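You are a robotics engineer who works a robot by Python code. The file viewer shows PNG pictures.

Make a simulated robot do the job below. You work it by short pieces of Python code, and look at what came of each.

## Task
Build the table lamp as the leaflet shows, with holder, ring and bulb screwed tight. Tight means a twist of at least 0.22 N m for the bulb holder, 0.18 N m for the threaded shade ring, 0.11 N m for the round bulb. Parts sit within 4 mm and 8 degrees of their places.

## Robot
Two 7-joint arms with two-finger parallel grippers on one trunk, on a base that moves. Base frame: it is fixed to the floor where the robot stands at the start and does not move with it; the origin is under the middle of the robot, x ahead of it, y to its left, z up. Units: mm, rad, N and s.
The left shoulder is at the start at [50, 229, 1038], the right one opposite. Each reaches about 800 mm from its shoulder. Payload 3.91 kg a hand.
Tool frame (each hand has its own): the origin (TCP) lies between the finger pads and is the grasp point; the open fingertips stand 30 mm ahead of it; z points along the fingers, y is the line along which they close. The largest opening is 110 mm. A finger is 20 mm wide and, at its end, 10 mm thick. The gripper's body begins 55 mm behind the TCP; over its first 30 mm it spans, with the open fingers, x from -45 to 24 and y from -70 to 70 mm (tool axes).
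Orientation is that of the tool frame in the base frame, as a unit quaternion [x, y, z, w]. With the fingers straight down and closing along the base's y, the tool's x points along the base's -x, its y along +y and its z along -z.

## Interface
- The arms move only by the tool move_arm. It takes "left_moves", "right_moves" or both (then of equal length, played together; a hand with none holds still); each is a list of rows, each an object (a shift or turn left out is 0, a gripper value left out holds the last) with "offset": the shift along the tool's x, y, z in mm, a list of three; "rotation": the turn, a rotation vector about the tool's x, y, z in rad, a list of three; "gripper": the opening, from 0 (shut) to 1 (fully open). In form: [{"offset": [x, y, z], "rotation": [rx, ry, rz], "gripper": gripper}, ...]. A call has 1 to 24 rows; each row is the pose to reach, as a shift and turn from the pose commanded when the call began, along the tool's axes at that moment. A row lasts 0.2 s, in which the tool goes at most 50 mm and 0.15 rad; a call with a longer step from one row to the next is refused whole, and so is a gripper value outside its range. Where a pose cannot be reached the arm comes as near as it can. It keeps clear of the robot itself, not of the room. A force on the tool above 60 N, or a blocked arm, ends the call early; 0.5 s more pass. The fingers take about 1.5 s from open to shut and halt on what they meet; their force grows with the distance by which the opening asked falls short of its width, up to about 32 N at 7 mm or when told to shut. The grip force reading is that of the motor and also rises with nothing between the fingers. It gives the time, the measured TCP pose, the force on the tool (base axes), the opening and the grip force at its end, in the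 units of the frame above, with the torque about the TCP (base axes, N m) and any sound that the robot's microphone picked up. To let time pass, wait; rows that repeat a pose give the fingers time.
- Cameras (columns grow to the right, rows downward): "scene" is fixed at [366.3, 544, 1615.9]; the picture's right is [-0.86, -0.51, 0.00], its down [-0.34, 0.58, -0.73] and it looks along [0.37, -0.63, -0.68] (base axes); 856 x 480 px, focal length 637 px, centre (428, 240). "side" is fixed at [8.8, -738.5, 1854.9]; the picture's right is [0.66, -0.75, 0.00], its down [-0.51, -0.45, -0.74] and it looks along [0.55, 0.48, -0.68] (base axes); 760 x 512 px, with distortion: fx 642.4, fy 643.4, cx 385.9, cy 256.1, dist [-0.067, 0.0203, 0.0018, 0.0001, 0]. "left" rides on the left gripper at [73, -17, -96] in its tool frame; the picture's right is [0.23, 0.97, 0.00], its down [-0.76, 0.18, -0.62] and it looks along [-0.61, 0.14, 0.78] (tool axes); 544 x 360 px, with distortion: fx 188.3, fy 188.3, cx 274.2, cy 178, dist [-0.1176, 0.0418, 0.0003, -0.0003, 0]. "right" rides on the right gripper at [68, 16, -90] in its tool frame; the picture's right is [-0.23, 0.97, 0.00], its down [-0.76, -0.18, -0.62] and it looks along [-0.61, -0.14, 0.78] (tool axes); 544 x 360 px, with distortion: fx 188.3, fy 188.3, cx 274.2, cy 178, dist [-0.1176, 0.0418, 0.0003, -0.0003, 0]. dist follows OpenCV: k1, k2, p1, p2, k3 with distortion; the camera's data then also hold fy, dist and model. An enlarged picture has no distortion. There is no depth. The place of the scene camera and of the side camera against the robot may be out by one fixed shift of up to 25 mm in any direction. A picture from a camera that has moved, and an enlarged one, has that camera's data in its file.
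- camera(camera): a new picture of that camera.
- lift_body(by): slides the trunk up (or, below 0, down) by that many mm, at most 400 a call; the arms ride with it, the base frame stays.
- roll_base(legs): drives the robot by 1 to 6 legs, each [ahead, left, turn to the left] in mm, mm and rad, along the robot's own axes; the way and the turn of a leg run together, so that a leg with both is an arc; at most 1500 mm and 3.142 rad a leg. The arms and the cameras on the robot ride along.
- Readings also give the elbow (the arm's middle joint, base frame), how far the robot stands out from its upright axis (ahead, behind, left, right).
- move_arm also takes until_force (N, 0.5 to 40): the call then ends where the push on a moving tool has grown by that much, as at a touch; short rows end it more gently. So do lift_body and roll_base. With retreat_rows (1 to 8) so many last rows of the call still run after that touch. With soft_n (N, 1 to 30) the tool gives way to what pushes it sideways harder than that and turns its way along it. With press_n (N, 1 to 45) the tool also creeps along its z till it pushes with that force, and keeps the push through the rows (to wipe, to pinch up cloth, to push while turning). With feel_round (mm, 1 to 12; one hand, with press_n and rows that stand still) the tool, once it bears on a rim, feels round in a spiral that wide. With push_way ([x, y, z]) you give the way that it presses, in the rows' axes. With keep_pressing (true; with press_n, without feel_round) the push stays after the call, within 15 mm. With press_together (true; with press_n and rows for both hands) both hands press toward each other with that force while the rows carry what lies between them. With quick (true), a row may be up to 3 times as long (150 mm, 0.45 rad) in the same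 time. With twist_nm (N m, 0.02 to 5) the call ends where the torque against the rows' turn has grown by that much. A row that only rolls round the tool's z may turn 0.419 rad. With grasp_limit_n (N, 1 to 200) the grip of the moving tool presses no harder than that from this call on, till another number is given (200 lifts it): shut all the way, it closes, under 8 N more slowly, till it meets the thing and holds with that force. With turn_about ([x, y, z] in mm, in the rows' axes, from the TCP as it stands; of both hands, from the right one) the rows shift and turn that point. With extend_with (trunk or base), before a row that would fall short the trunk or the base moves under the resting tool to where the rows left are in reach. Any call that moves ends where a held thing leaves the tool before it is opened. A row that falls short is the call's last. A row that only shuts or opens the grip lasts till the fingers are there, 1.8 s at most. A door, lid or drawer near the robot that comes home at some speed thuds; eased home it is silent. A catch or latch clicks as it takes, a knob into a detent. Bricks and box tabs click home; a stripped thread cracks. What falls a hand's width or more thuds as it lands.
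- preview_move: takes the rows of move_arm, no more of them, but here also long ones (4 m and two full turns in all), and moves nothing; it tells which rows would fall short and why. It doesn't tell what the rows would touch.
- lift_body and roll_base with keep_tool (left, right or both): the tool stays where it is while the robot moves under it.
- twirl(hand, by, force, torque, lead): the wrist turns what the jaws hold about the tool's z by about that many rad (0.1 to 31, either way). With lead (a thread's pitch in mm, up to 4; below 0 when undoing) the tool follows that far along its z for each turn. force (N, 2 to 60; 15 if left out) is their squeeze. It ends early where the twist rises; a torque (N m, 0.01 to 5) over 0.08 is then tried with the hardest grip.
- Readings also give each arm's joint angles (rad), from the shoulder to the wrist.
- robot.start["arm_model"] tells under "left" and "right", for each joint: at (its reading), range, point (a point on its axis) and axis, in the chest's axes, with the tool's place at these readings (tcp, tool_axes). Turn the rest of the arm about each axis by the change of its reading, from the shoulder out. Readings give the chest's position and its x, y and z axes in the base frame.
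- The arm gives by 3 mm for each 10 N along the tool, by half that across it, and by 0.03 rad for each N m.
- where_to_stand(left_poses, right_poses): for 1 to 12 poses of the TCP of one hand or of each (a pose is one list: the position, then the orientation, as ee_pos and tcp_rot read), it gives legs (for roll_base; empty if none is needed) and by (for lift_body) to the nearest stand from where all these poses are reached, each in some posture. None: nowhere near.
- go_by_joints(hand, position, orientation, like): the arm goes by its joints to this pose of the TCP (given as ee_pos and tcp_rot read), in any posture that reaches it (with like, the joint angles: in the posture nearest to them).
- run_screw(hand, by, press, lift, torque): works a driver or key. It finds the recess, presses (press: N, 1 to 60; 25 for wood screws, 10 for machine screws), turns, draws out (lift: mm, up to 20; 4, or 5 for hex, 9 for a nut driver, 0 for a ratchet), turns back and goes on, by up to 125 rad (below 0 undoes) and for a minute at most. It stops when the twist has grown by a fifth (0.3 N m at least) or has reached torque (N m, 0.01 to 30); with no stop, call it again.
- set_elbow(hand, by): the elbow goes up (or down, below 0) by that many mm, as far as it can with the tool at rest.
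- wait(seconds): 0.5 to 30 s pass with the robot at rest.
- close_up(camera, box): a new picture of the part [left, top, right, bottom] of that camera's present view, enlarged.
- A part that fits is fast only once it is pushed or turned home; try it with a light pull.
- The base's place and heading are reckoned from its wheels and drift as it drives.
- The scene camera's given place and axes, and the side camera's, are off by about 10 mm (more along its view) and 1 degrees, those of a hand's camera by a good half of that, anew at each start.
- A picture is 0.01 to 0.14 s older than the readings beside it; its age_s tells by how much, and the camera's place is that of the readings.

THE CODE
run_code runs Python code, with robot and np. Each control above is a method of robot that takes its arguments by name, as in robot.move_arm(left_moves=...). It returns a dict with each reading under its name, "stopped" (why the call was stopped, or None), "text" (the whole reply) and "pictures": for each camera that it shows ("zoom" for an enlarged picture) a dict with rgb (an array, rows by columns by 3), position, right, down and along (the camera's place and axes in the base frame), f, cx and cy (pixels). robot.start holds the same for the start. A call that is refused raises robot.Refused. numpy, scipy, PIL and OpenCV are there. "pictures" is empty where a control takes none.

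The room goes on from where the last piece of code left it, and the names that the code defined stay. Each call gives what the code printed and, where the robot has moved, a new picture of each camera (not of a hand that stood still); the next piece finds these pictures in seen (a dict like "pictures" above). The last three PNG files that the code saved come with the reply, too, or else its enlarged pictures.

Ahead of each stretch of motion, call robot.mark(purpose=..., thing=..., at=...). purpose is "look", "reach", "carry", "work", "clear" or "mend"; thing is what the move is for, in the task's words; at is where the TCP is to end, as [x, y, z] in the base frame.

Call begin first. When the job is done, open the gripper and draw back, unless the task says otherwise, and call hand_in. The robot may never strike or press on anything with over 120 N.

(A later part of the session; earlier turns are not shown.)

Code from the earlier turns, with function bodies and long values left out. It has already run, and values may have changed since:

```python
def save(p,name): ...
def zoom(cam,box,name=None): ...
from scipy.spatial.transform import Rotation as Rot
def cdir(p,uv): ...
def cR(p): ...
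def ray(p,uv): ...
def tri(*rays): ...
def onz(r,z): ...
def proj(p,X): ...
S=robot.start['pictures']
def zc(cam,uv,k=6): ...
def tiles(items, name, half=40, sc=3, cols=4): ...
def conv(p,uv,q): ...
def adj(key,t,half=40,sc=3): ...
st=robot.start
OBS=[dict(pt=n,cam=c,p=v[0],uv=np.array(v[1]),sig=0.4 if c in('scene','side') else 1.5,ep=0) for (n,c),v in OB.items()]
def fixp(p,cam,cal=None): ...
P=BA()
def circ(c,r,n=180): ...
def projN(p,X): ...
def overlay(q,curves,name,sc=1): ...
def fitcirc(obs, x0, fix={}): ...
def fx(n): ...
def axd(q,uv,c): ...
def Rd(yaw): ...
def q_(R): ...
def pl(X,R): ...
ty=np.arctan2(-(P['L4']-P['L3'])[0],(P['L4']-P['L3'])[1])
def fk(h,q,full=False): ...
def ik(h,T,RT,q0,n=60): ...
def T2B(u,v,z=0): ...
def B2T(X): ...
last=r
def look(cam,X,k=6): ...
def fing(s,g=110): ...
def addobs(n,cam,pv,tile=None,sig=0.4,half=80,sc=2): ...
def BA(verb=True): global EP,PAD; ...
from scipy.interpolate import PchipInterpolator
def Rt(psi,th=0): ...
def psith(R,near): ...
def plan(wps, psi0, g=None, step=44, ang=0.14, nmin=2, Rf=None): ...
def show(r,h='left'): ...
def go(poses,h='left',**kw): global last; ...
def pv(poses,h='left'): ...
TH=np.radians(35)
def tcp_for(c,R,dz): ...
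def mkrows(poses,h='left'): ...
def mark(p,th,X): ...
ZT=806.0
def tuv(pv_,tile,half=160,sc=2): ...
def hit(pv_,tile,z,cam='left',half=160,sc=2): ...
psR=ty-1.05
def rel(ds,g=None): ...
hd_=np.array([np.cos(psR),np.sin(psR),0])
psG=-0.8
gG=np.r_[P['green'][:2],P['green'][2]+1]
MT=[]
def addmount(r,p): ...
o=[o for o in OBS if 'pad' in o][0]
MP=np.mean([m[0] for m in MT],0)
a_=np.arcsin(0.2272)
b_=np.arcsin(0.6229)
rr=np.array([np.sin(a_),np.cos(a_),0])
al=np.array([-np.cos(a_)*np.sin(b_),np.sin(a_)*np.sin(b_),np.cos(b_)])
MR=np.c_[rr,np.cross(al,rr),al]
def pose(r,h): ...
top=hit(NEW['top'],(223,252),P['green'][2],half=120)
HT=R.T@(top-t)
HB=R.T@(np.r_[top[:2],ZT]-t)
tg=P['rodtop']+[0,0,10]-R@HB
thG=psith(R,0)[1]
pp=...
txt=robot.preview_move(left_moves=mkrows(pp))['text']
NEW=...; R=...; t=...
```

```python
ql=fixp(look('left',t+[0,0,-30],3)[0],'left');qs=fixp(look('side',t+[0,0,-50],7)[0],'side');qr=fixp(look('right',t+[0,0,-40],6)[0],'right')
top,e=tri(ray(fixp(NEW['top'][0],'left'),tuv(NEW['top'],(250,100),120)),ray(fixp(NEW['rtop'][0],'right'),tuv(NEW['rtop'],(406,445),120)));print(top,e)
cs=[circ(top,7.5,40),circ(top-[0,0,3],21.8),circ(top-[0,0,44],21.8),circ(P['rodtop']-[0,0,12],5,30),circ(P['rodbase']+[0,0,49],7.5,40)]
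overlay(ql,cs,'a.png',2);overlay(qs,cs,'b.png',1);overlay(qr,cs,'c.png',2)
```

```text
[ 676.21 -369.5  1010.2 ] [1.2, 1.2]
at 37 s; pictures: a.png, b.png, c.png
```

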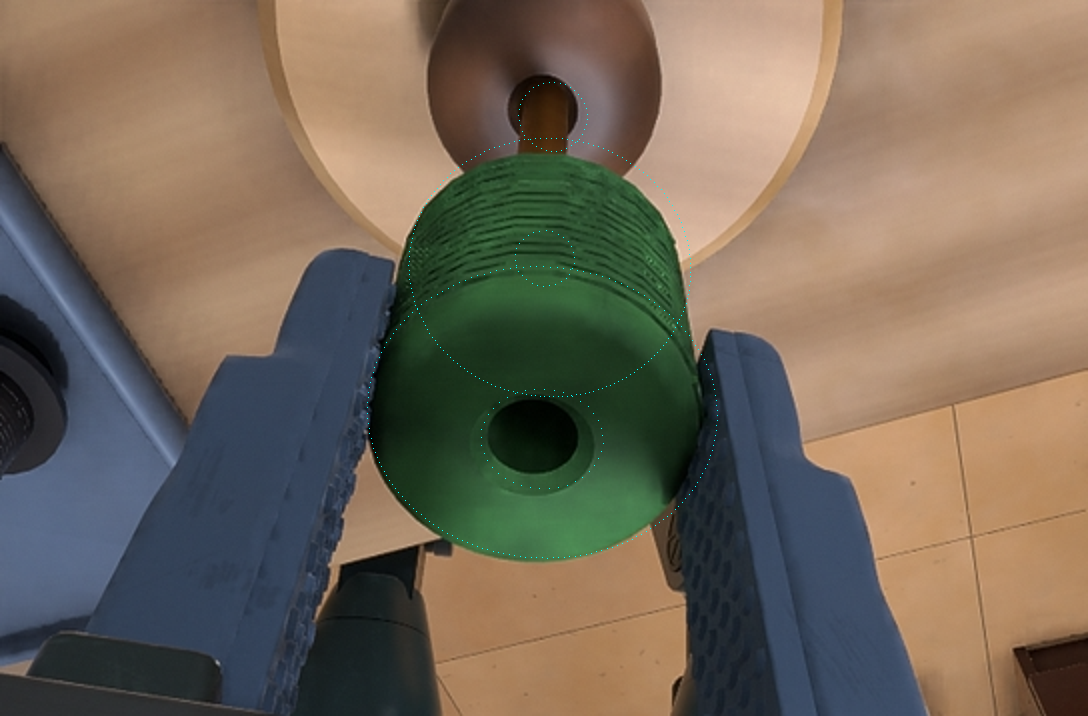

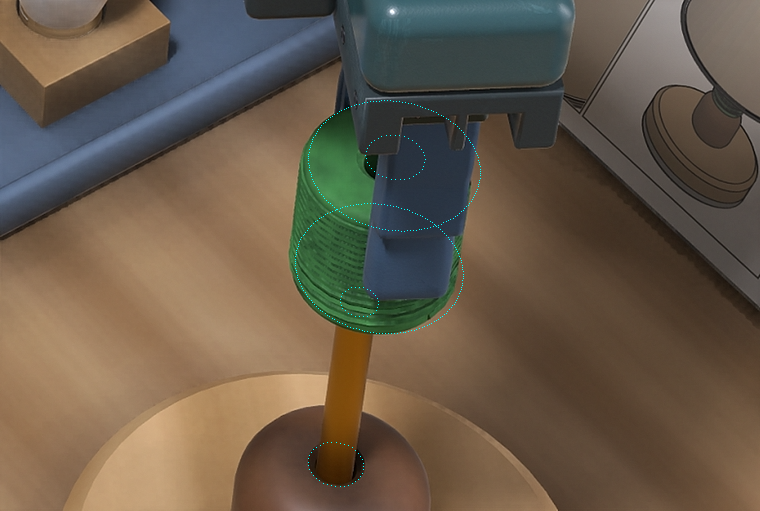

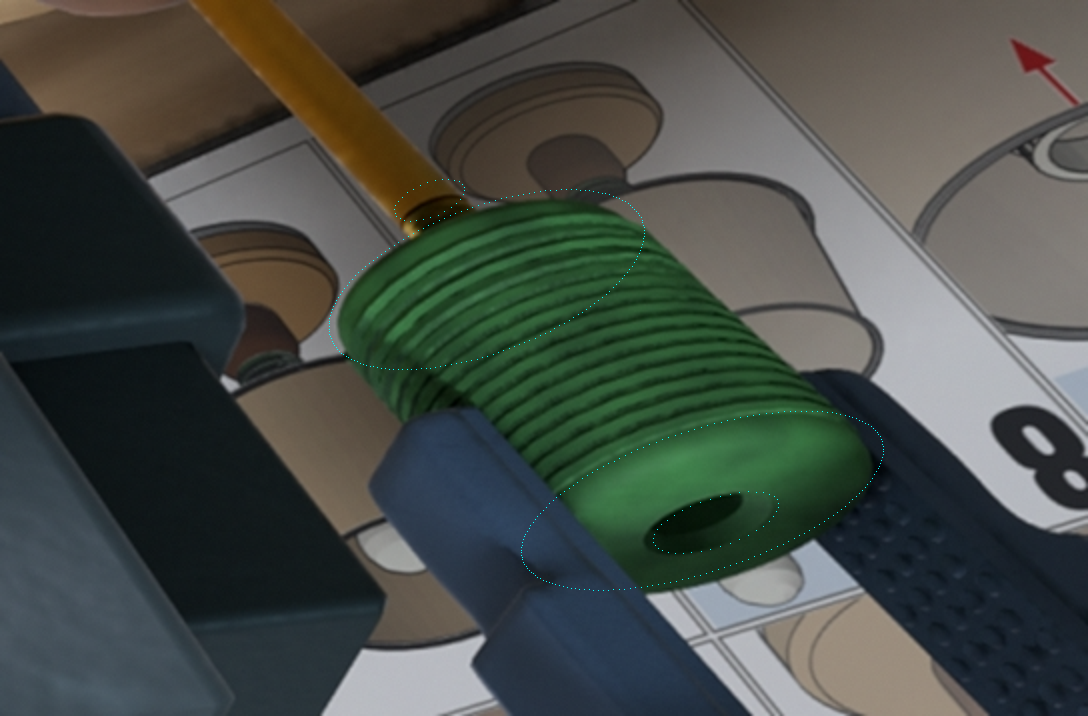

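```python
addmount(last,last['_cam']);print(MT[-1][0])
d=np.array([-0.5,2.5,0])
r=go(rel([d+[0,0,-z] for z in (0,3,8,20,45,70,78,81,83,85,87)]),until_force=4)
t,R=pose(last,'left');print('tcp',t)
NEW={'s':look('side',t+[0,0,-55]),'rod':look('left',t+[0,0,0],3)}
tiles([(n,*v) for n,v in NEW.items()],'c.png',half=240,sc=1,cols=2)
```

```text
[ 72.64 -17.37 -95.26]
t 41.4 stop stopped in row 11 (left hand): the force on the tool changed by as much as was asked; the commanded pose now lies on the row's line, as far along as the tool got | pos [ 674.82 -366.29  939.72] psi,th [-0.798, 0.004] roll 0.0012 | F [0.3, 0.1, 0.8] T [0.02, 0.03, 0.01] | gap 40.9 30.8 | q [1.442, 0.347, -1.721, 1.279, -1.635, 1.346, 0.918] elb [696.0, -73.9, 1195.0] chest z 1237.3
    ["left joints allow a turn about the tool's z of: [3.84, -2.094]", "stopped in row 11 (left hand): the force on the tool changed by as much as was asked; the commanded pose now lies on the row's line, as far along as the tool got"]
tcp [ 674.82 -366.29  939.72]
at 41 s; pictures: scene, left, side, c.png
```

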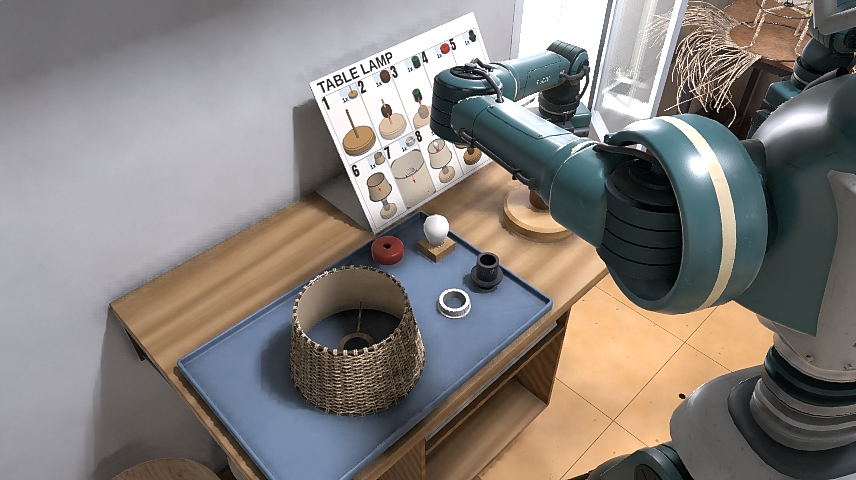

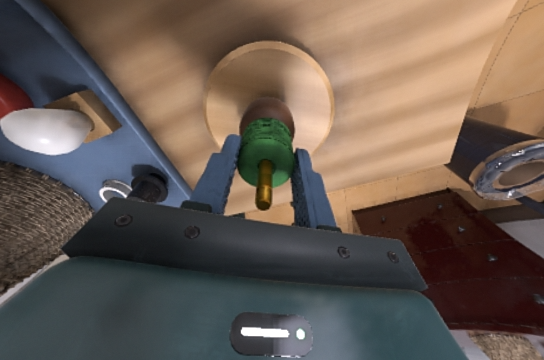

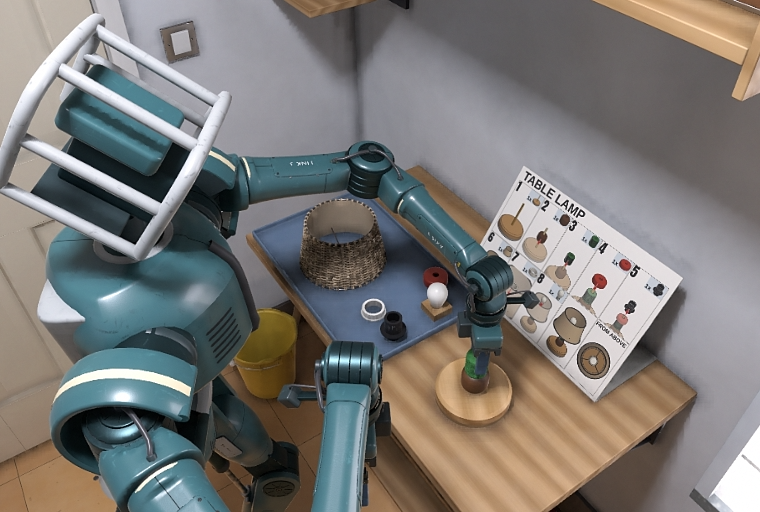

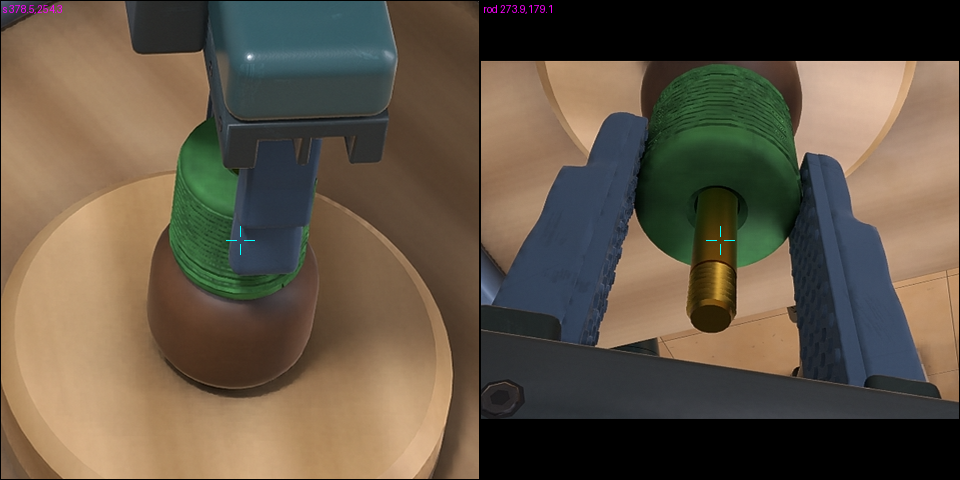

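```python
addmount(last,last['_cam']);print([m[0] for m in MT])
X=hit(NEW['rod'],(231,319),P['rodtop'][2],half=240,sc=1);print('rod by left cam',X,R.T@(X-t))
addobs('rodtop','left',NEW['rod'],(231,319),0.4,240,1)
MP=np.median([m[0] for m in MT],0)
# the pad corners were logged with a pose that was still settling: take it from the camera's own place
for o in OBS:
    if 'pad' in o:
        R2=Rot.from_matrix(cR(o['p'])@MR.T).as_matrix();o['pad']=(o['p']['position']-R2@MP,R2)+o['pad'][2:]
BA()
t,R=pose(last,'left');X=hit(NEW['rod'],(231,319),P['rodtop'][2],half=240,sc=1);print('rod by left cam',X,R.T@(X-t))
psD=ty+0.2;gD=np.r_[P['red'][:2],ZT+34]
pp=plan([(t+[0,0,55],psG,0),(t+T2B(25,70,75),psG+.15,0),(gD+[0,0,115]+T2B(-5,-25),psD-.05,0),(gD+[0,0,50],psD,0)],psG,g=76,step=45)
pp[0]=pp[0][:2]+(64,)
txt=robot.preview_move(left_moves=mkrows(pp))['text'];print(len(pp),txt)
if 'every row' in txt:
    mark('clear','green bead',t+[0,0,55]);r=go([(t,R,56)])
    mark('reach','red bead',gD);r=go(pp)
    NEW={n:look('left',P[n]) for n in('red',)};NEW['rod']=look('side',P['rodtop'])
    tiles([(n,*v) for n,v in NEW.items()],'c.png',half=80,sc=2,cols=3)
```

```text
[array([ 73.03, -17.95, -95.65]), array([ 72.04, -17.61, -95.84]), array([ 73.44, -17.32, -95.7 ]), array([ 70.81, -16.16, -96.2 ]), array([ 72.64, -17.37, -95.26]), array([ 73.14, -17.02, -95.05])]
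rod by left cam [ 675.03 -365.19  963.85] [ -0.54  -0.89 -24.13]
res [('rodtop', 'left', 2.8), ('rodbase', 'left', 1.6), ('ring', 'left', 2.0), (None, 'scene', 1.6), (None, 'side', 2.0), ('rodbase', 'left', 0.8), (None, 'side', 1.7), ('rodtop', 'left', 0.8)]
left [ 5.84  0.12 -1.26] [ 0.15  0.07 -0.17] ep [ 0.01 -1.38] 0.0122 pad [-0.41  0.74  0.37]
blk1 [ 779.86 -142.69  827.51] [0.46 0.41 0.79]
blk2 [ 767.53 -190.43  827.59] [0.47 0.42 0.79]
brown [818.37 268.38 855.87] [0.42 0.35 0.93]
bulb [ 797.68 -172.82  864.51] [0.65 0.6  1.  ]
green [922.61 231.81 853.37] [0.36 0.32 0.7 ]
holder [ 680.99 -147.87  863.57] [0.43 0.41 0.77]
red [ 865.7  -115.08  831.44] [0.52 0.44 0.91]
ring [701.29 -71.24 824.46] [0.35 0.34 0.77]
rodbase [ 673.55 -365.29  833.29] [0.41 0.39 0.84]
rodtop [ 673.49 -365.33  964.36] [0.37 0.36 0.65]
rod by left cam [ 673.82 -365.37  964.36] [ -1.     0.06 -24.56]
11 every row is in reach
t 41.9 stop None | pos [ 675.4  -365.79  939.36] psi,th [-0.796, 0.005] roll 0.0029 | F [-0.6, -0.1, 1.6] T [-0.03, 0.02, -0.01] | gap 55.5 0.0 | q [1.442, 0.351, -1.721, 1.279, -1.635, 1.346, 0.916] elb [697.7, -71.1, 1195.2] chest z 1237.3
    ['left_mean force: [-0.3, -0.07, 0.11]', 'right_mean force: [-0.16, -0.15, -0.07]', "left joints allow a turn about the tool's z of: [3.84, -2.094]"]
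pose differs [ 0.78 -2.3   0.16]
t 44.6 stop None | pos [ 865.39 -114.05  889.28] psi,th [-0.069, 0.0] roll -0.0028 | F [0.0, 0.6, -0.8] T [-0.05, -0.03, 0.02] | gap 75.5 0.1 | q [1.337, 1.004, -1.737, 1.335, -1.614, 1.192, 1.049] elb [725.3, 127.1, 1192.4] chest z 1238.1
    ["left joints allow a turn about the tool's z of: [4.014, -1.92]"]
at 45 s; pictures: scene, left, side, c.png
```

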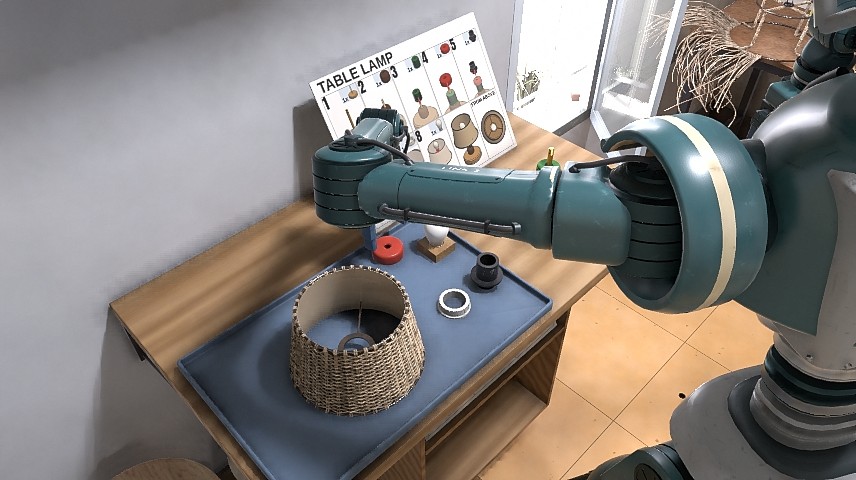

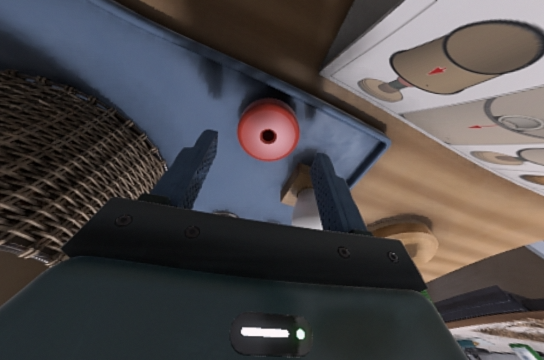

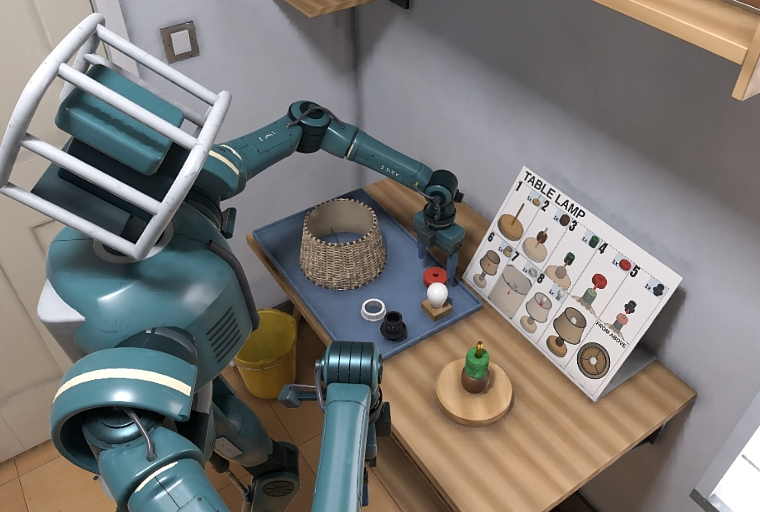

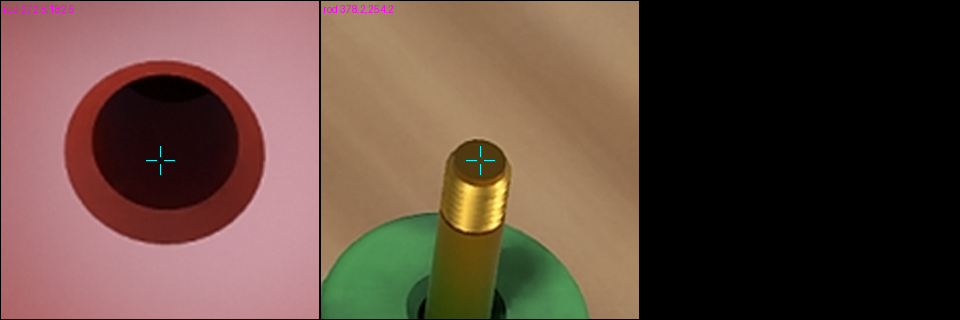

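```python
print(last['left_ee_pos'],last['_cam']['position'],seen['left']['position'],NEW['red'][0]['position'],robot.camera(camera='left')['pictures']['left']['position'])
def fresh():
    last['_cam']=robot.camera(camera='left')['pictures']['left'];return pose(last,'left')
fresh()
X=hit(NEW['red'],(165,150),P['red'][2],half=80);print(X,P['red'])
ZT=806.7
gD=np.r_[(X+P['red'])[:2]/2,ZT+34]
r=go(plan([(gD,psD,0)],psD,step=22)+[(gD,Rt(psD),0)]);print(gD)
NEW={'top':look('left',P['red'])}
tiles([(n,*v) for n,v in NEW.items()],'c.png',half=120,sc=2,cols=1)
```

```text
[865.0, -112.9, 889.2] [ 939.6 -103.2  985.1] [ 939.6 -103.2  985.1] [ 939.6 -103.2  985.1] [ 939.6 -103.2  985.1]
pose differs [ 0.78 -2.3   0.16]
[ 866.59 -115.34  831.44] [ 865.7  -115.08  831.44]
pose differs [ 0.78 -2.3   0.16]
pose differs [ 0.78 -2.3   0.16]
t 46.9 stop None | pos [ 865.59 -116.84  841.16] psi,th [-0.063, 0.0] roll -0.0037 | F [0.1, 0.1, 0.1] T [0.02, -0.02, -0.05] | gap 54.5 31.8 | q [1.241, 0.934, -1.742, 1.223, -1.618, 1.096, 1.025] elb [722.4, 109.9, 1172.8] chest z 1238.1
    ["left joints allow a turn about the tool's z of: [4.014, -1.92]"]
[ 866.14 -115.21  840.7 ]
at 47 s; pictures: scene, left, side, c.png
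```

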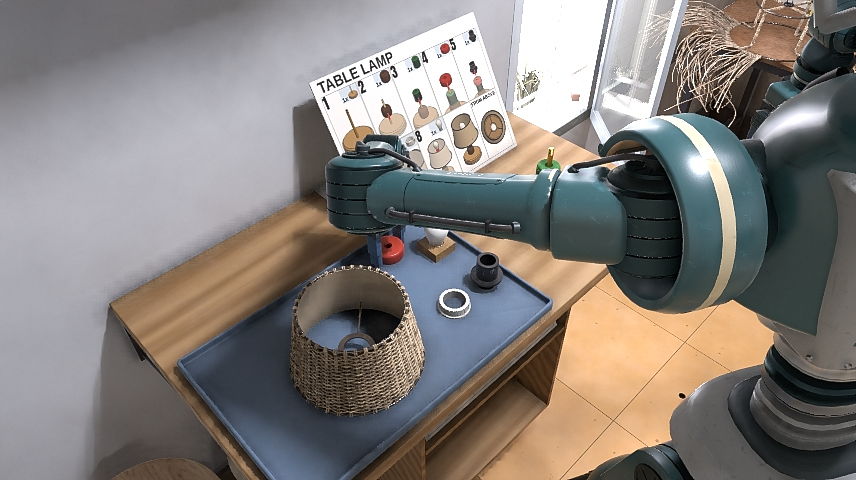

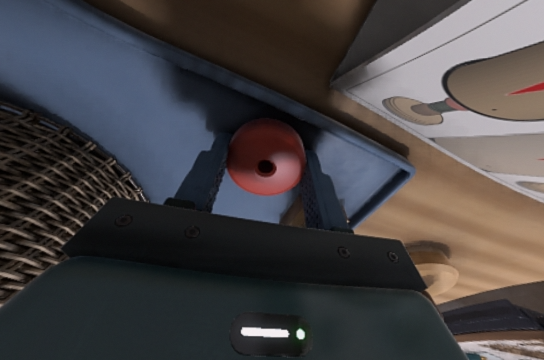

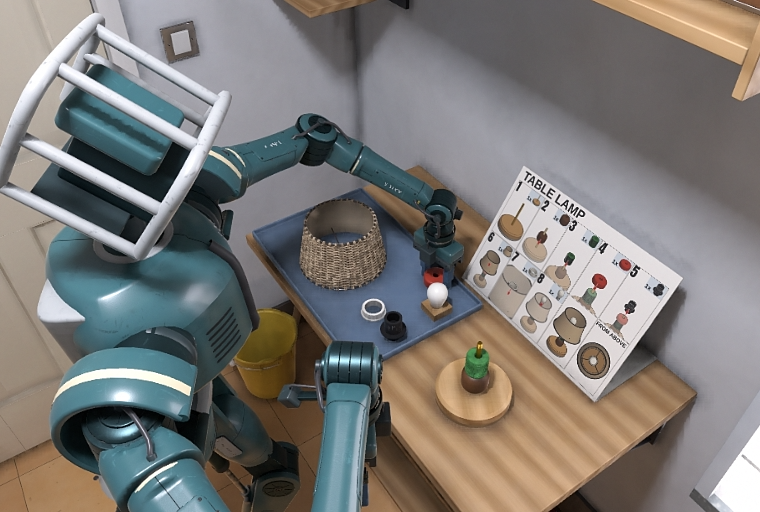

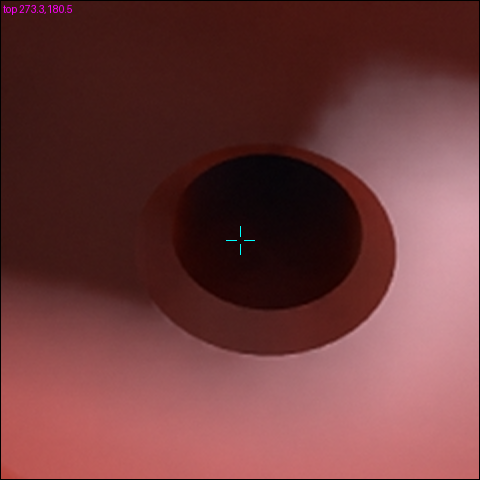

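```python
def pose(r,h):
    t,R=np.array(r[h+'_ee_pos'],float),Rot.from_quat(r[h+'_tcp_rot']).as_matrix()
    if h=='left' and r is last:
        if '_cam' not in r:
            r['_cam']=robot.camera(camera='left')['pictures']['left'];addmount(r,r['_cam'])
        p=r['_cam'];R2=Rot.from_matrix(cR(p)@MR.T).as_matrix();t2=p['position']-R2@MP
        return t2,R2
    return t,R
def plan(wps,psi0,g=None,step=44,ang=0.14,nmin=2,Rf=None,ein=(.35,.7),eout=(.7,.35)):
    t,R=pose(last,'left');ps,th=psith(R,psi0)
    W=np.array([np.r_[t,ps,th]]+[np.r_[X,a,b] for X,a,b in wps])
    def dist(A): D=np.diff(A,axis=0);return np.maximum(np.linalg.norm(D[:,:3],axis=1)/step,np.linalg.norm(D[:,3:],axis=1)/ang)
    s=np.r_[0,np.cumsum(dist(W)+1e-6)];f=PchipInterpolator(s,W)
    ss=np.linspace(0,s[-1],600);L=np.r_[0,np.cumsum(dist(f(ss)))]
    m=max(0,int(np.ceil(L[-1]-sum(ein)-sum(eout))));w=np.r_[ein,np.ones(m),eout]
    fr=np.cumsum(w)/w.sum();A=f(np.interp(fr*L[-1],L,ss));Rf=Rf or Rt
    e0=Rot.from_matrix(Rf(ps,th).T@R).as_rotvec()
    return [(a[:3],Rf(a[3],a[4])@Rot.from_rotvec(e0*(1-k)).as_matrix(),g) for a,k in zip(A,fr)]
def ok(pp):
    txt=robot.preview_move(left_moves=mkrows(pp))['text'];print(len(pp),txt);return 'every row' in txt
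t,R=pose(last,'left');print(t,last['left_ee_pos'])
top=hit(NEW['top'],(268,245),P['red'][2],half=120);HT=R.T@(top-t);HB=R.T@(np.r_[top[:2],ZT]-t);print(top,HT,HB)
tg=P['rodtop']+[0,0,14]-Rt(psD)@HB
pp=plan([(t+[0,0,80],psD,0),(T2B(830,30,1005),psD,0),(tg+T2B(15,35,12),psD,0),(tg,psD,0)],psD,step=42)
if ok(pp):
    mark('carry','red bead',P['rodbase']+[0,0,96]-R@HB)
    r=go(pp);t,R=pose(last,'left');print(tg,last['left_ee_pos'],'bottom',t+R@HB,'top',t+R@HT,'rod',P['rodtop'])
    NEW={'top':look('left',t+R@HT),'stop':look('side',t+R@HT)}
    tiles([(n,*v) for n,v in NEW.items()],'c.png',half=120,sc=2,cols=2)
```

```text
[ 865.59 -116.97  841.22] [865.6, -116.7, 841.1]
[ 865.63 -116.76  831.44] [ 0.02 -0.18  9.78] [ 0.01 -0.09 34.52]
13 every row is in reach
t 49.9 stop None | pos [ 675.54 -365.24 1014.66] psi,th [-0.063, -0.003] roll 0.0021 | F [-0.6, 0.0, -0.4] T [0.01, 0.02, -0.01] | gap 54.5 32.3 | q [1.557, 0.379, -1.656, 1.34, -1.56, 1.477, 1.669] elb [704.2, -65.8, 1233.2] chest z 1237.6
    ["left joints allow a turn about the tool's z of: [4.538, -1.222]"]
[ 673.47 -365.41 1012.88] [674.8, -366.1, 1015.0] bottom [ 675.46 -365.22  980.14] top [ 675.55 -365.08 1004.88] rod [ 673.49 -365.33  964.36]
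at 50 s; pictures: scene, left, side, c.png
```

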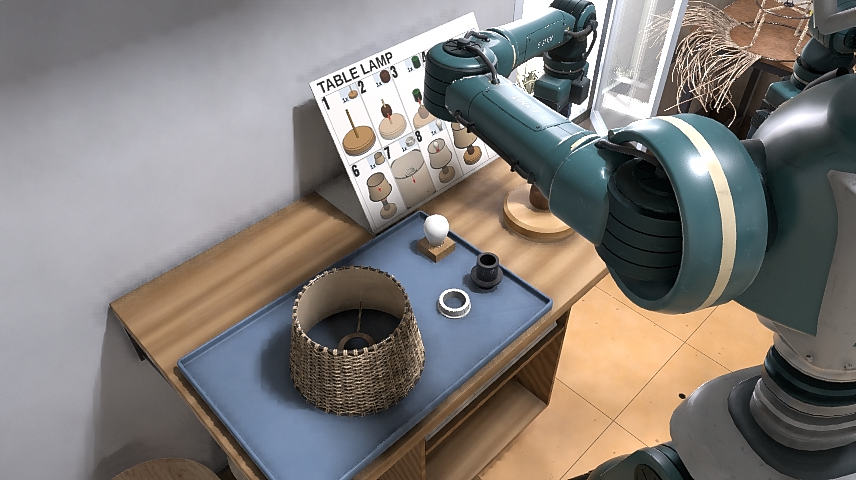

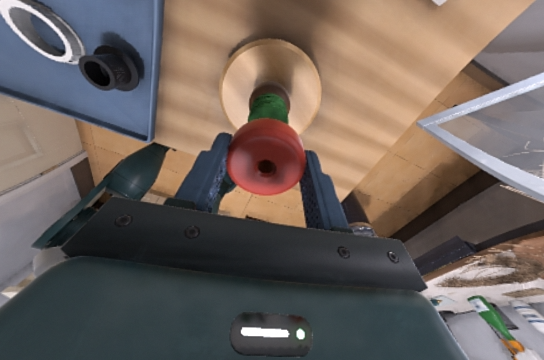

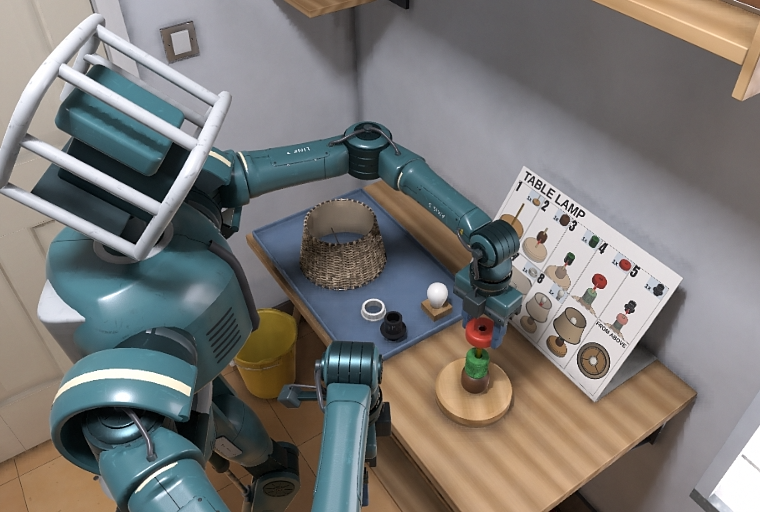

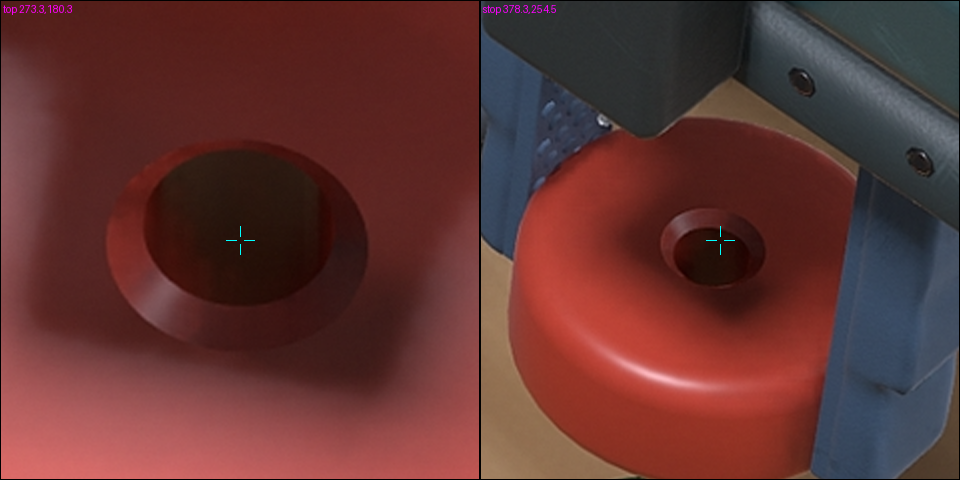

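```python
X=hit(NEW['stop'],(233,247),(t+R@HT)[2],'side',120);print(X)
d=(P['rodtop']-(X+t+R@HB)/2)*[1,1,0];print(d)
r=go(rel([d+[0,0,-z] for z in (5,12,20,35,46,49,51,53,55,57)]),until_force=4)
t,R=pose(last,'left');print('bottom',t+R@HB,last['left_ee_pos'])
NEW={'s':look('side',t+[0,0,-35]),'rod':look('left',P['rodtop'],6)}
tiles([(n,*v) for n,v in NEW.items()],'c.png',half=240,sc=1,cols=2)
```

```text
[ 673.75 -365.16 1004.88]
[-1.12 -0.14 -0.  ]
t 53.4 stop stopped in row 10 (left hand): the force on the tool changed by as much as was asked; the commanded pose now lies on the row's line, as far along as the tool got | pos [ 673.43 -365.5   961.06] psi,th [-0.063, -0.003] roll 0.0007 | F [-0.1, 0.8, 0.8] T [0.02, -0.02, -0.01] | gap 54.5 32.1 | q [1.471, 0.363, -1.693, 1.309, -1.618, 1.391, 1.66] elb [700.3, -70.5, 1204.0] chest z 1237.6
    ["left joints allow a turn about the tool's z of: [4.538, -1.396]", "stopped in row 10 (left hand): the force on the tool changed by as much as was asked; the commanded pose now lies on the row's line, as far along as the tool got"]
bottom [ 673.33 -365.43  926.54] [673.1, -365.4, 962.5]
at 53 s; pictures: scene, left, side, c.png
```

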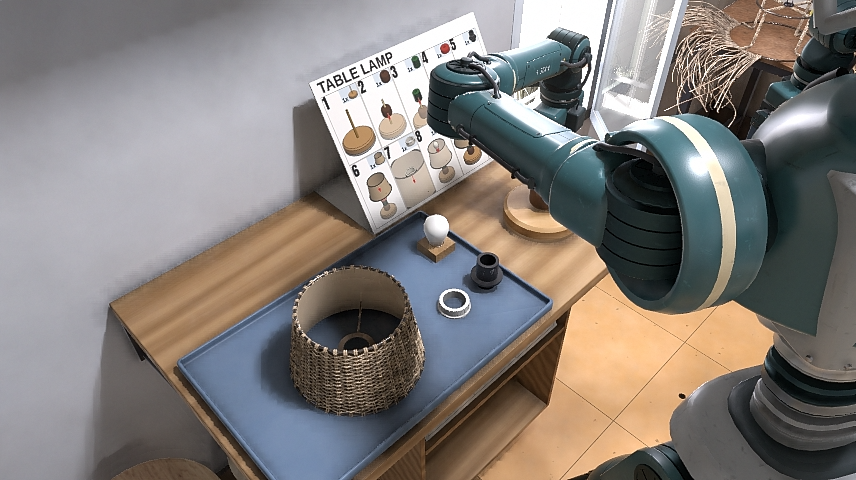

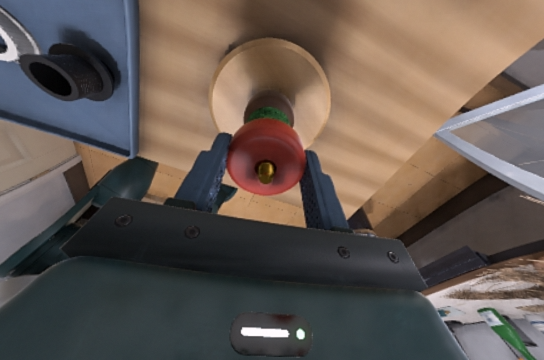

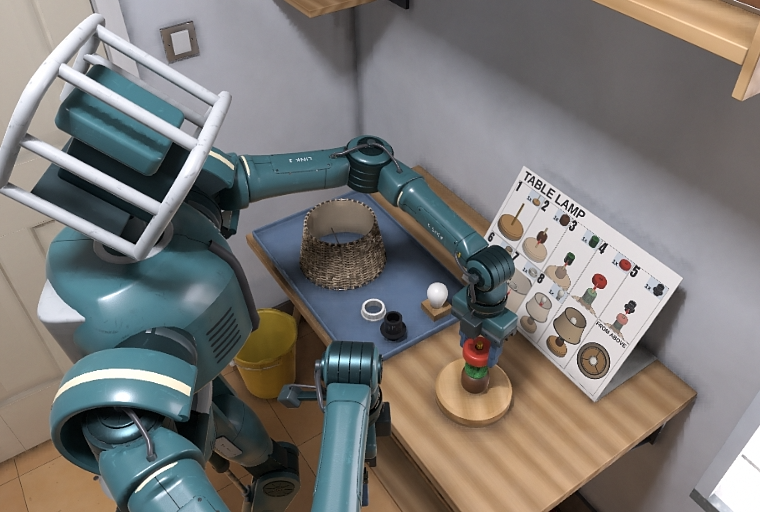

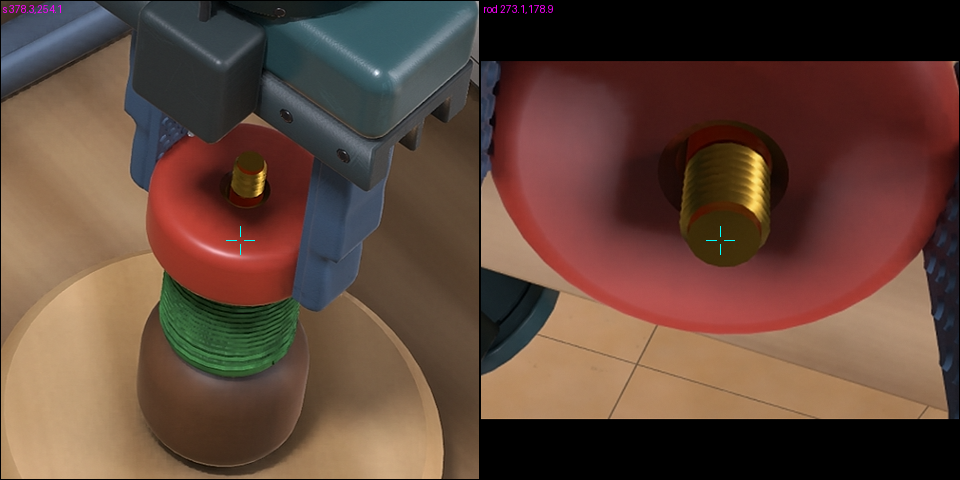

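```python
addobs('rodtop','left',NEW['rod'],(245,238),0.4,240,1);BA(False);print(P['rodtop'],P['holder'])
MP=np.median([m[0] for m in MT],0);print(MP,np.std([m[0] for m in MT],0))
t,R=pose(last,'left');ZRED=(t+R@HT)[2]
psH=0.9;gH=np.r_[P['holder'][:2],P['holder'][2]+0.5]
pp=plan([(t+[0,0,45],psD,0),(t+T2B(-15,70,55),psD+.35,0),(gH+[0,0,100]+T2B(3,-15),psH-.1,0),(gH+[0,0,50],psH,0)],psD,g=68,step=45)
if ok(pp):
    mark('clear','red bead',t+[0,0,45]);r=go([(t,R,68)])
    mark('reach','bulb holder',gH);r=go(pp)
    NEW={n:look('left',P[n],5) for n in('holder',)};NEW['rod']=look('side',P['rodtop'])
    tiles([(n,*v) for n,v in NEW.items()],'c.png',half=120,sc=2,cols=2)
```

```text
res [('rodtop', 'left', 2.8), ('rodbase', 'left', 1.6), ('ring', 'left', 1.9), (None, 'scene', 1.6), (None, 'side', 2.0), ('rodbase', 'left', 0.8), (None, 'side', 1.8), (None, 'left', 0.2), ('rodtop', 'left', 0.9)]
left [ 5.79 -0.07 -1.13] [ 0.12  0.08 -0.18] ep [-0.06 -1.56] 0.0124 pad [-0.41  0.74  0.55]
[ 673.66 -365.51  964.2 ] [ 681.08 -147.96  863.42]
[ 73.05 -17.34 -95.47] [0.85 0.58 0.54]
11 every row is in reach
t 54.0 stop None | pos [ 673.11 -365.47  961.17] psi,th [-0.063, -0.003] roll 0.0007 | F [0.5, 0.5, -0.3] T [0.01, -0.02, -0.01] | gap 68.6 0.0 | q [1.471, 0.363, -1.693, 1.309, -1.62, 1.391, 1.662] elb [700.3, -70.5, 1204.0] chest z 1237.6
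    ['left_mean force: [0.1, -0.09, 0.06]', 'right_mean force: [0.06, 0.35, 0.02]', "left joints allow a turn about the tool's z of: [4.538, -1.396]"]
t 56.5 stop None | pos [ 681.99 -147.08  913.27] psi,th [0.898, -0.0] roll 0.0073 | F [-0.1, 0.2, -0.1] T [0.02, -0.02, -0.01] | gap 68.6 0.0 | q [1.365, 1.035, -1.785, 2.005, -1.848, 1.26, 2.69] elb [722.8, 136.4, 1198.4] chest z 1238.6
    ["left joints allow a turn about the tool's z of: [5.76, -0.349]"]
at 57 s; pictures: scene, left, side, c.png
```

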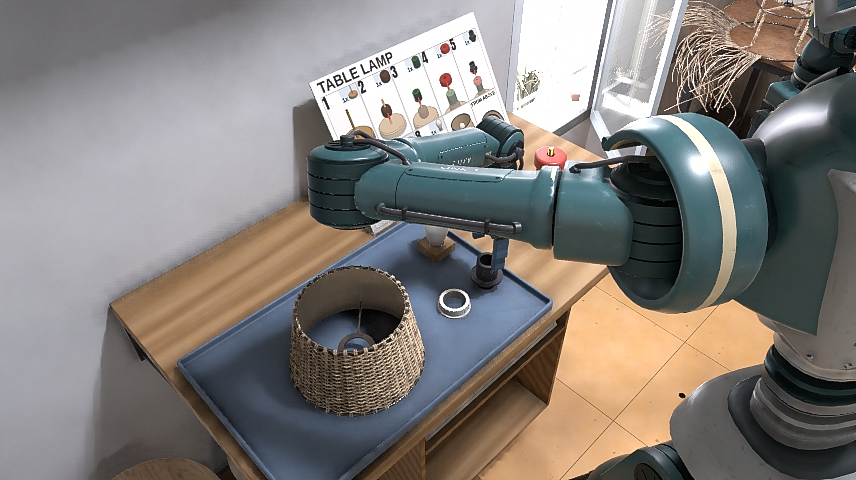

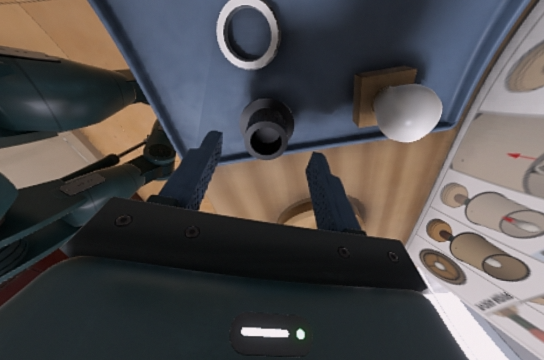

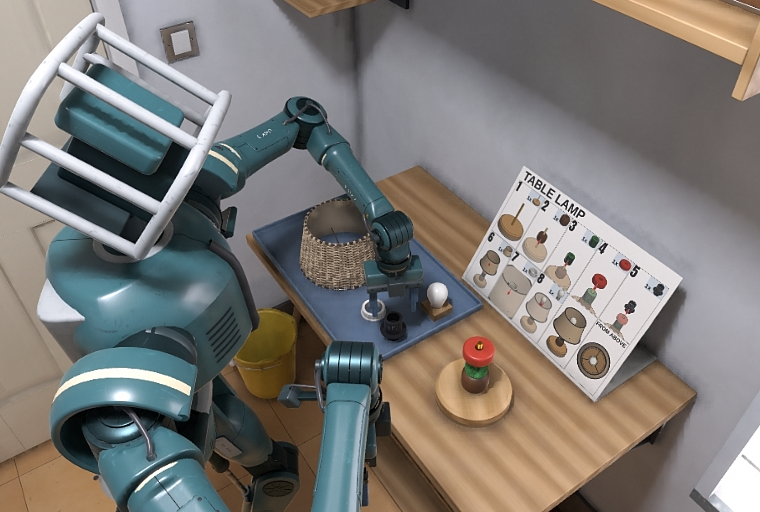

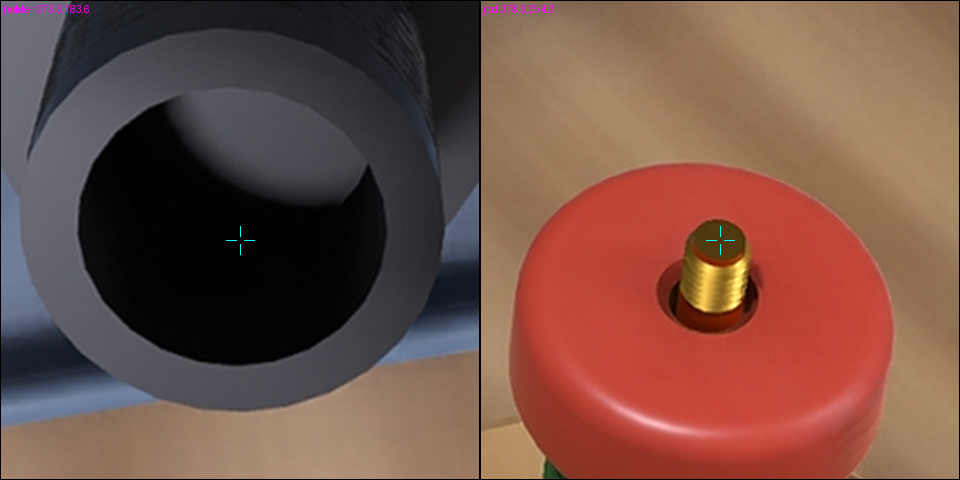

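```python
def fitT(pv_,pts,X0,r0,fix,cam='left',half=120,sc=2):
    return fitcirc([(fixp(pv_[0],cam),[tuv(pv_,u,half,sc) for u in pts])],np.r_[X0,r0],fix)
c,e=fitT(NEW['holder'],[(78,222),(386,228),(232,87),(234,365)],P['holder'],14,{2:P['holder'][2]});print(c,e)
print(fitT(NEW['holder'],[(20,217),(444,224),(232,29),(236,411)],P['holder'],19,{2:P['holder'][2]}))
addobs('holder','left',(NEW['holder'][0],proj(fixp(NEW['holder'][0],'left'),c[:3])),None,0.5)
print('red top',axd(fixp(NEW['rod'][0],'side'),tuv(NEW['rod'],(228,295),120),P['rodtop']),ZRED)
gH=np.r_[(0.7*c[:2]+0.3*P['holder'][:2]),P['holder'][2]+0.5]
r=go(plan([(gH,psH,0)],psH,step=26,ein=(.7,),eout=(.4,))+[(gH,Rt(psH),0)]);print(gH)
NEW={'top':look('left',P['holder'],4),'sc':look('scene',P['holder']-[0,0,20])}
tiles([(n,*v) for n,v in NEW.items()],'c.png',half=120,sc=2,cols=2)
```

```text
[ 680.78 -147.08  863.42   13.69] 0.0
(array([ 680.78, -147.12,  863.42,   18.79]), np.float64(0.03))
red top (np.float64(0.6), np.float64(950.8)) 951.4853897740975
t 58.2 stop None | pos [ 680.14 -148.43  864.27] psi,th [0.904, 0.002] roll -0.0005 | F [-0.1, 0.7, 0.8] T [0.02, 0.0, 0.0] | gap 37.6 31.9 | q [1.264, 0.979, -1.813, 1.915, -1.923, 1.175, 2.702] elb [724.5, 126.3, 1178.7] chest z 1238.6
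    ["left joints allow a turn about the tool's z of: [5.76, -0.349]"]
[ 680.87 -147.34  863.92]
at 58 s; pictures: scene, left, side, c.png
```

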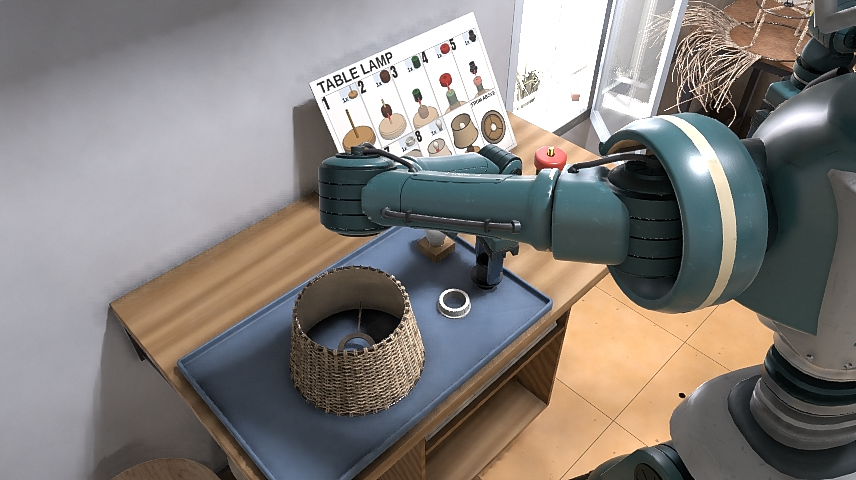

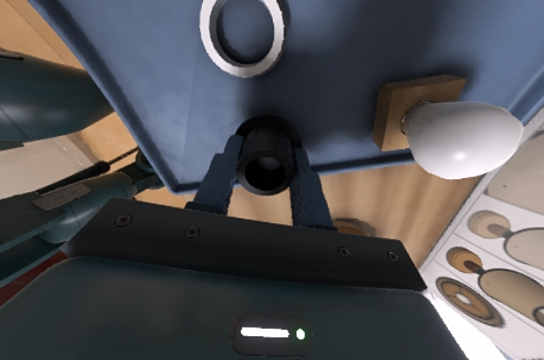

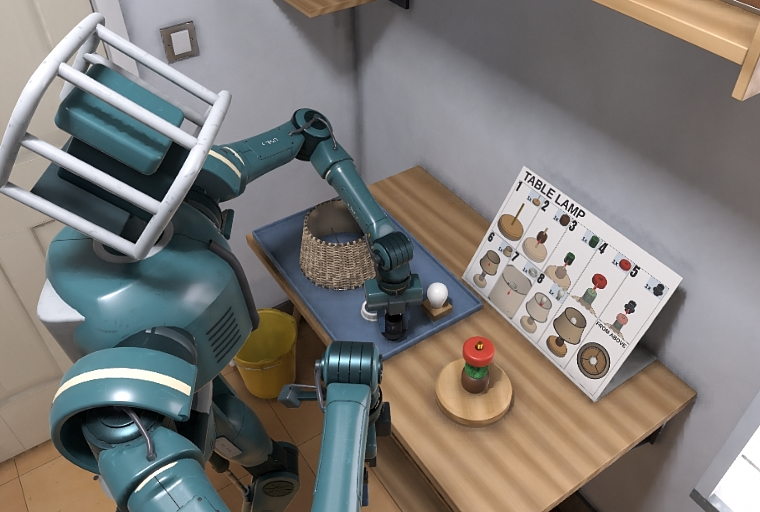

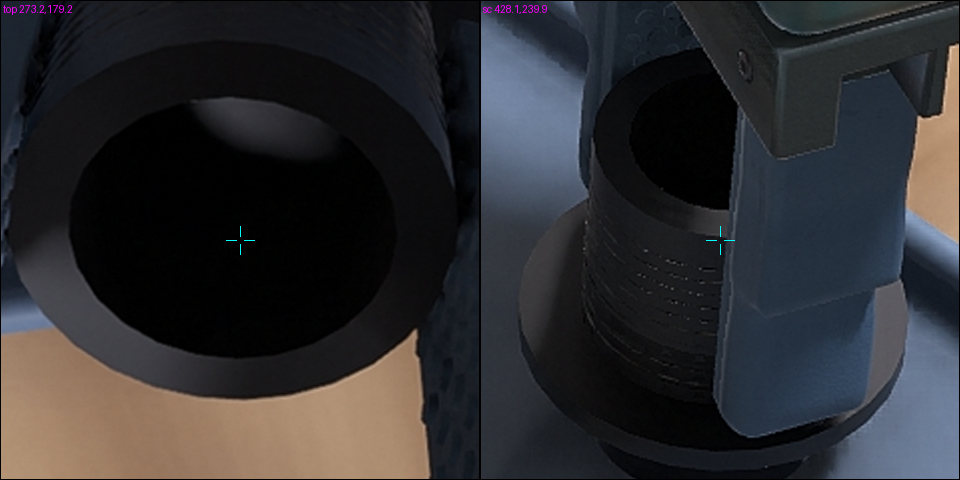

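```python
t,R=pose(last,'left')
c,e=fitT(NEW['top'],[(69,222),(396,232),(230,97),(236,358)],P['holder'],14,{2:P['holder'][2]});print(c,e)
top=c[:3];HT=R.T@(top-t);HB=R.T@(np.r_[top[:2],ZT]-t);print(HT,HB)
tg=P['rodtop']+[0,0,12]-Rt(psH)@HB
pp=plan([(t+[0,0,80],psH,0),(t+T2B(10,-50,165),psH,0),(tg+T2B(-5,30,10),psH,0),(tg,psH,0)],psH,step=42)
if ok(pp):
    mark('carry','bulb holder',P['rodtop']-R@HB)
    r=go(pp);t,R=pose(last,'left');print(tg,last['left_ee_pos'],'bottom',t+R@HB,'top',t+R@HT,'rod',P['rodtop'])
    NEW={'top':look('left',t+R@HT,4)}
    tiles([(n,*v) for n,v in NEW.items()],'a.png',half=120,sc=2,cols=1)
    top=t+R@HT;cs=[circ(top,13.7,60),circ(top,18.8,60),circ(top-[0,0,34],27.8,90),circ(P['rodtop'],4,20)]
    qs=fixp(look('side',top-[0,0,35],10)[0],'side');qr=fixp(look('right',top-[0,0,35],6)[0],'right')
    overlay(qs,cs,'b.png');overlay(qr,cs,'c.png',2)
```

```text
[ 680.68 -147.37  863.42   13.68] 0.02
[ 1.17 -0.24  0.85] [ 1.05 -0.21 57.57]
11 every row is in reach
t 60.8 stop None | pos [ 672.6  -365.85 1036.17] psi,th [0.894, -0.007] roll -0.0026 | F [-0.1, -0.6, 0.6] T [0.03, -0.04, 0.0] | gap 37.5 31.4 | q [1.574, 0.384, -1.618, 1.351, -1.553, 1.524, 2.63] elb [701.8, -65.7, 1238.4] chest z 1238.1
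    ["left joints allow a turn about the tool's z of: [5.585, -0.349]"]
[ 673.17 -366.46 1033.77] [672.8, -364.9, 1034.5] bottom [ 672.73 -365.1   978.6 ] top [ 673.14 -364.79 1035.31] rod [ 673.66 -365.51  964.2 ]
at 61 s; pictures: scene, left, side, a.png, b.png, c.png
```

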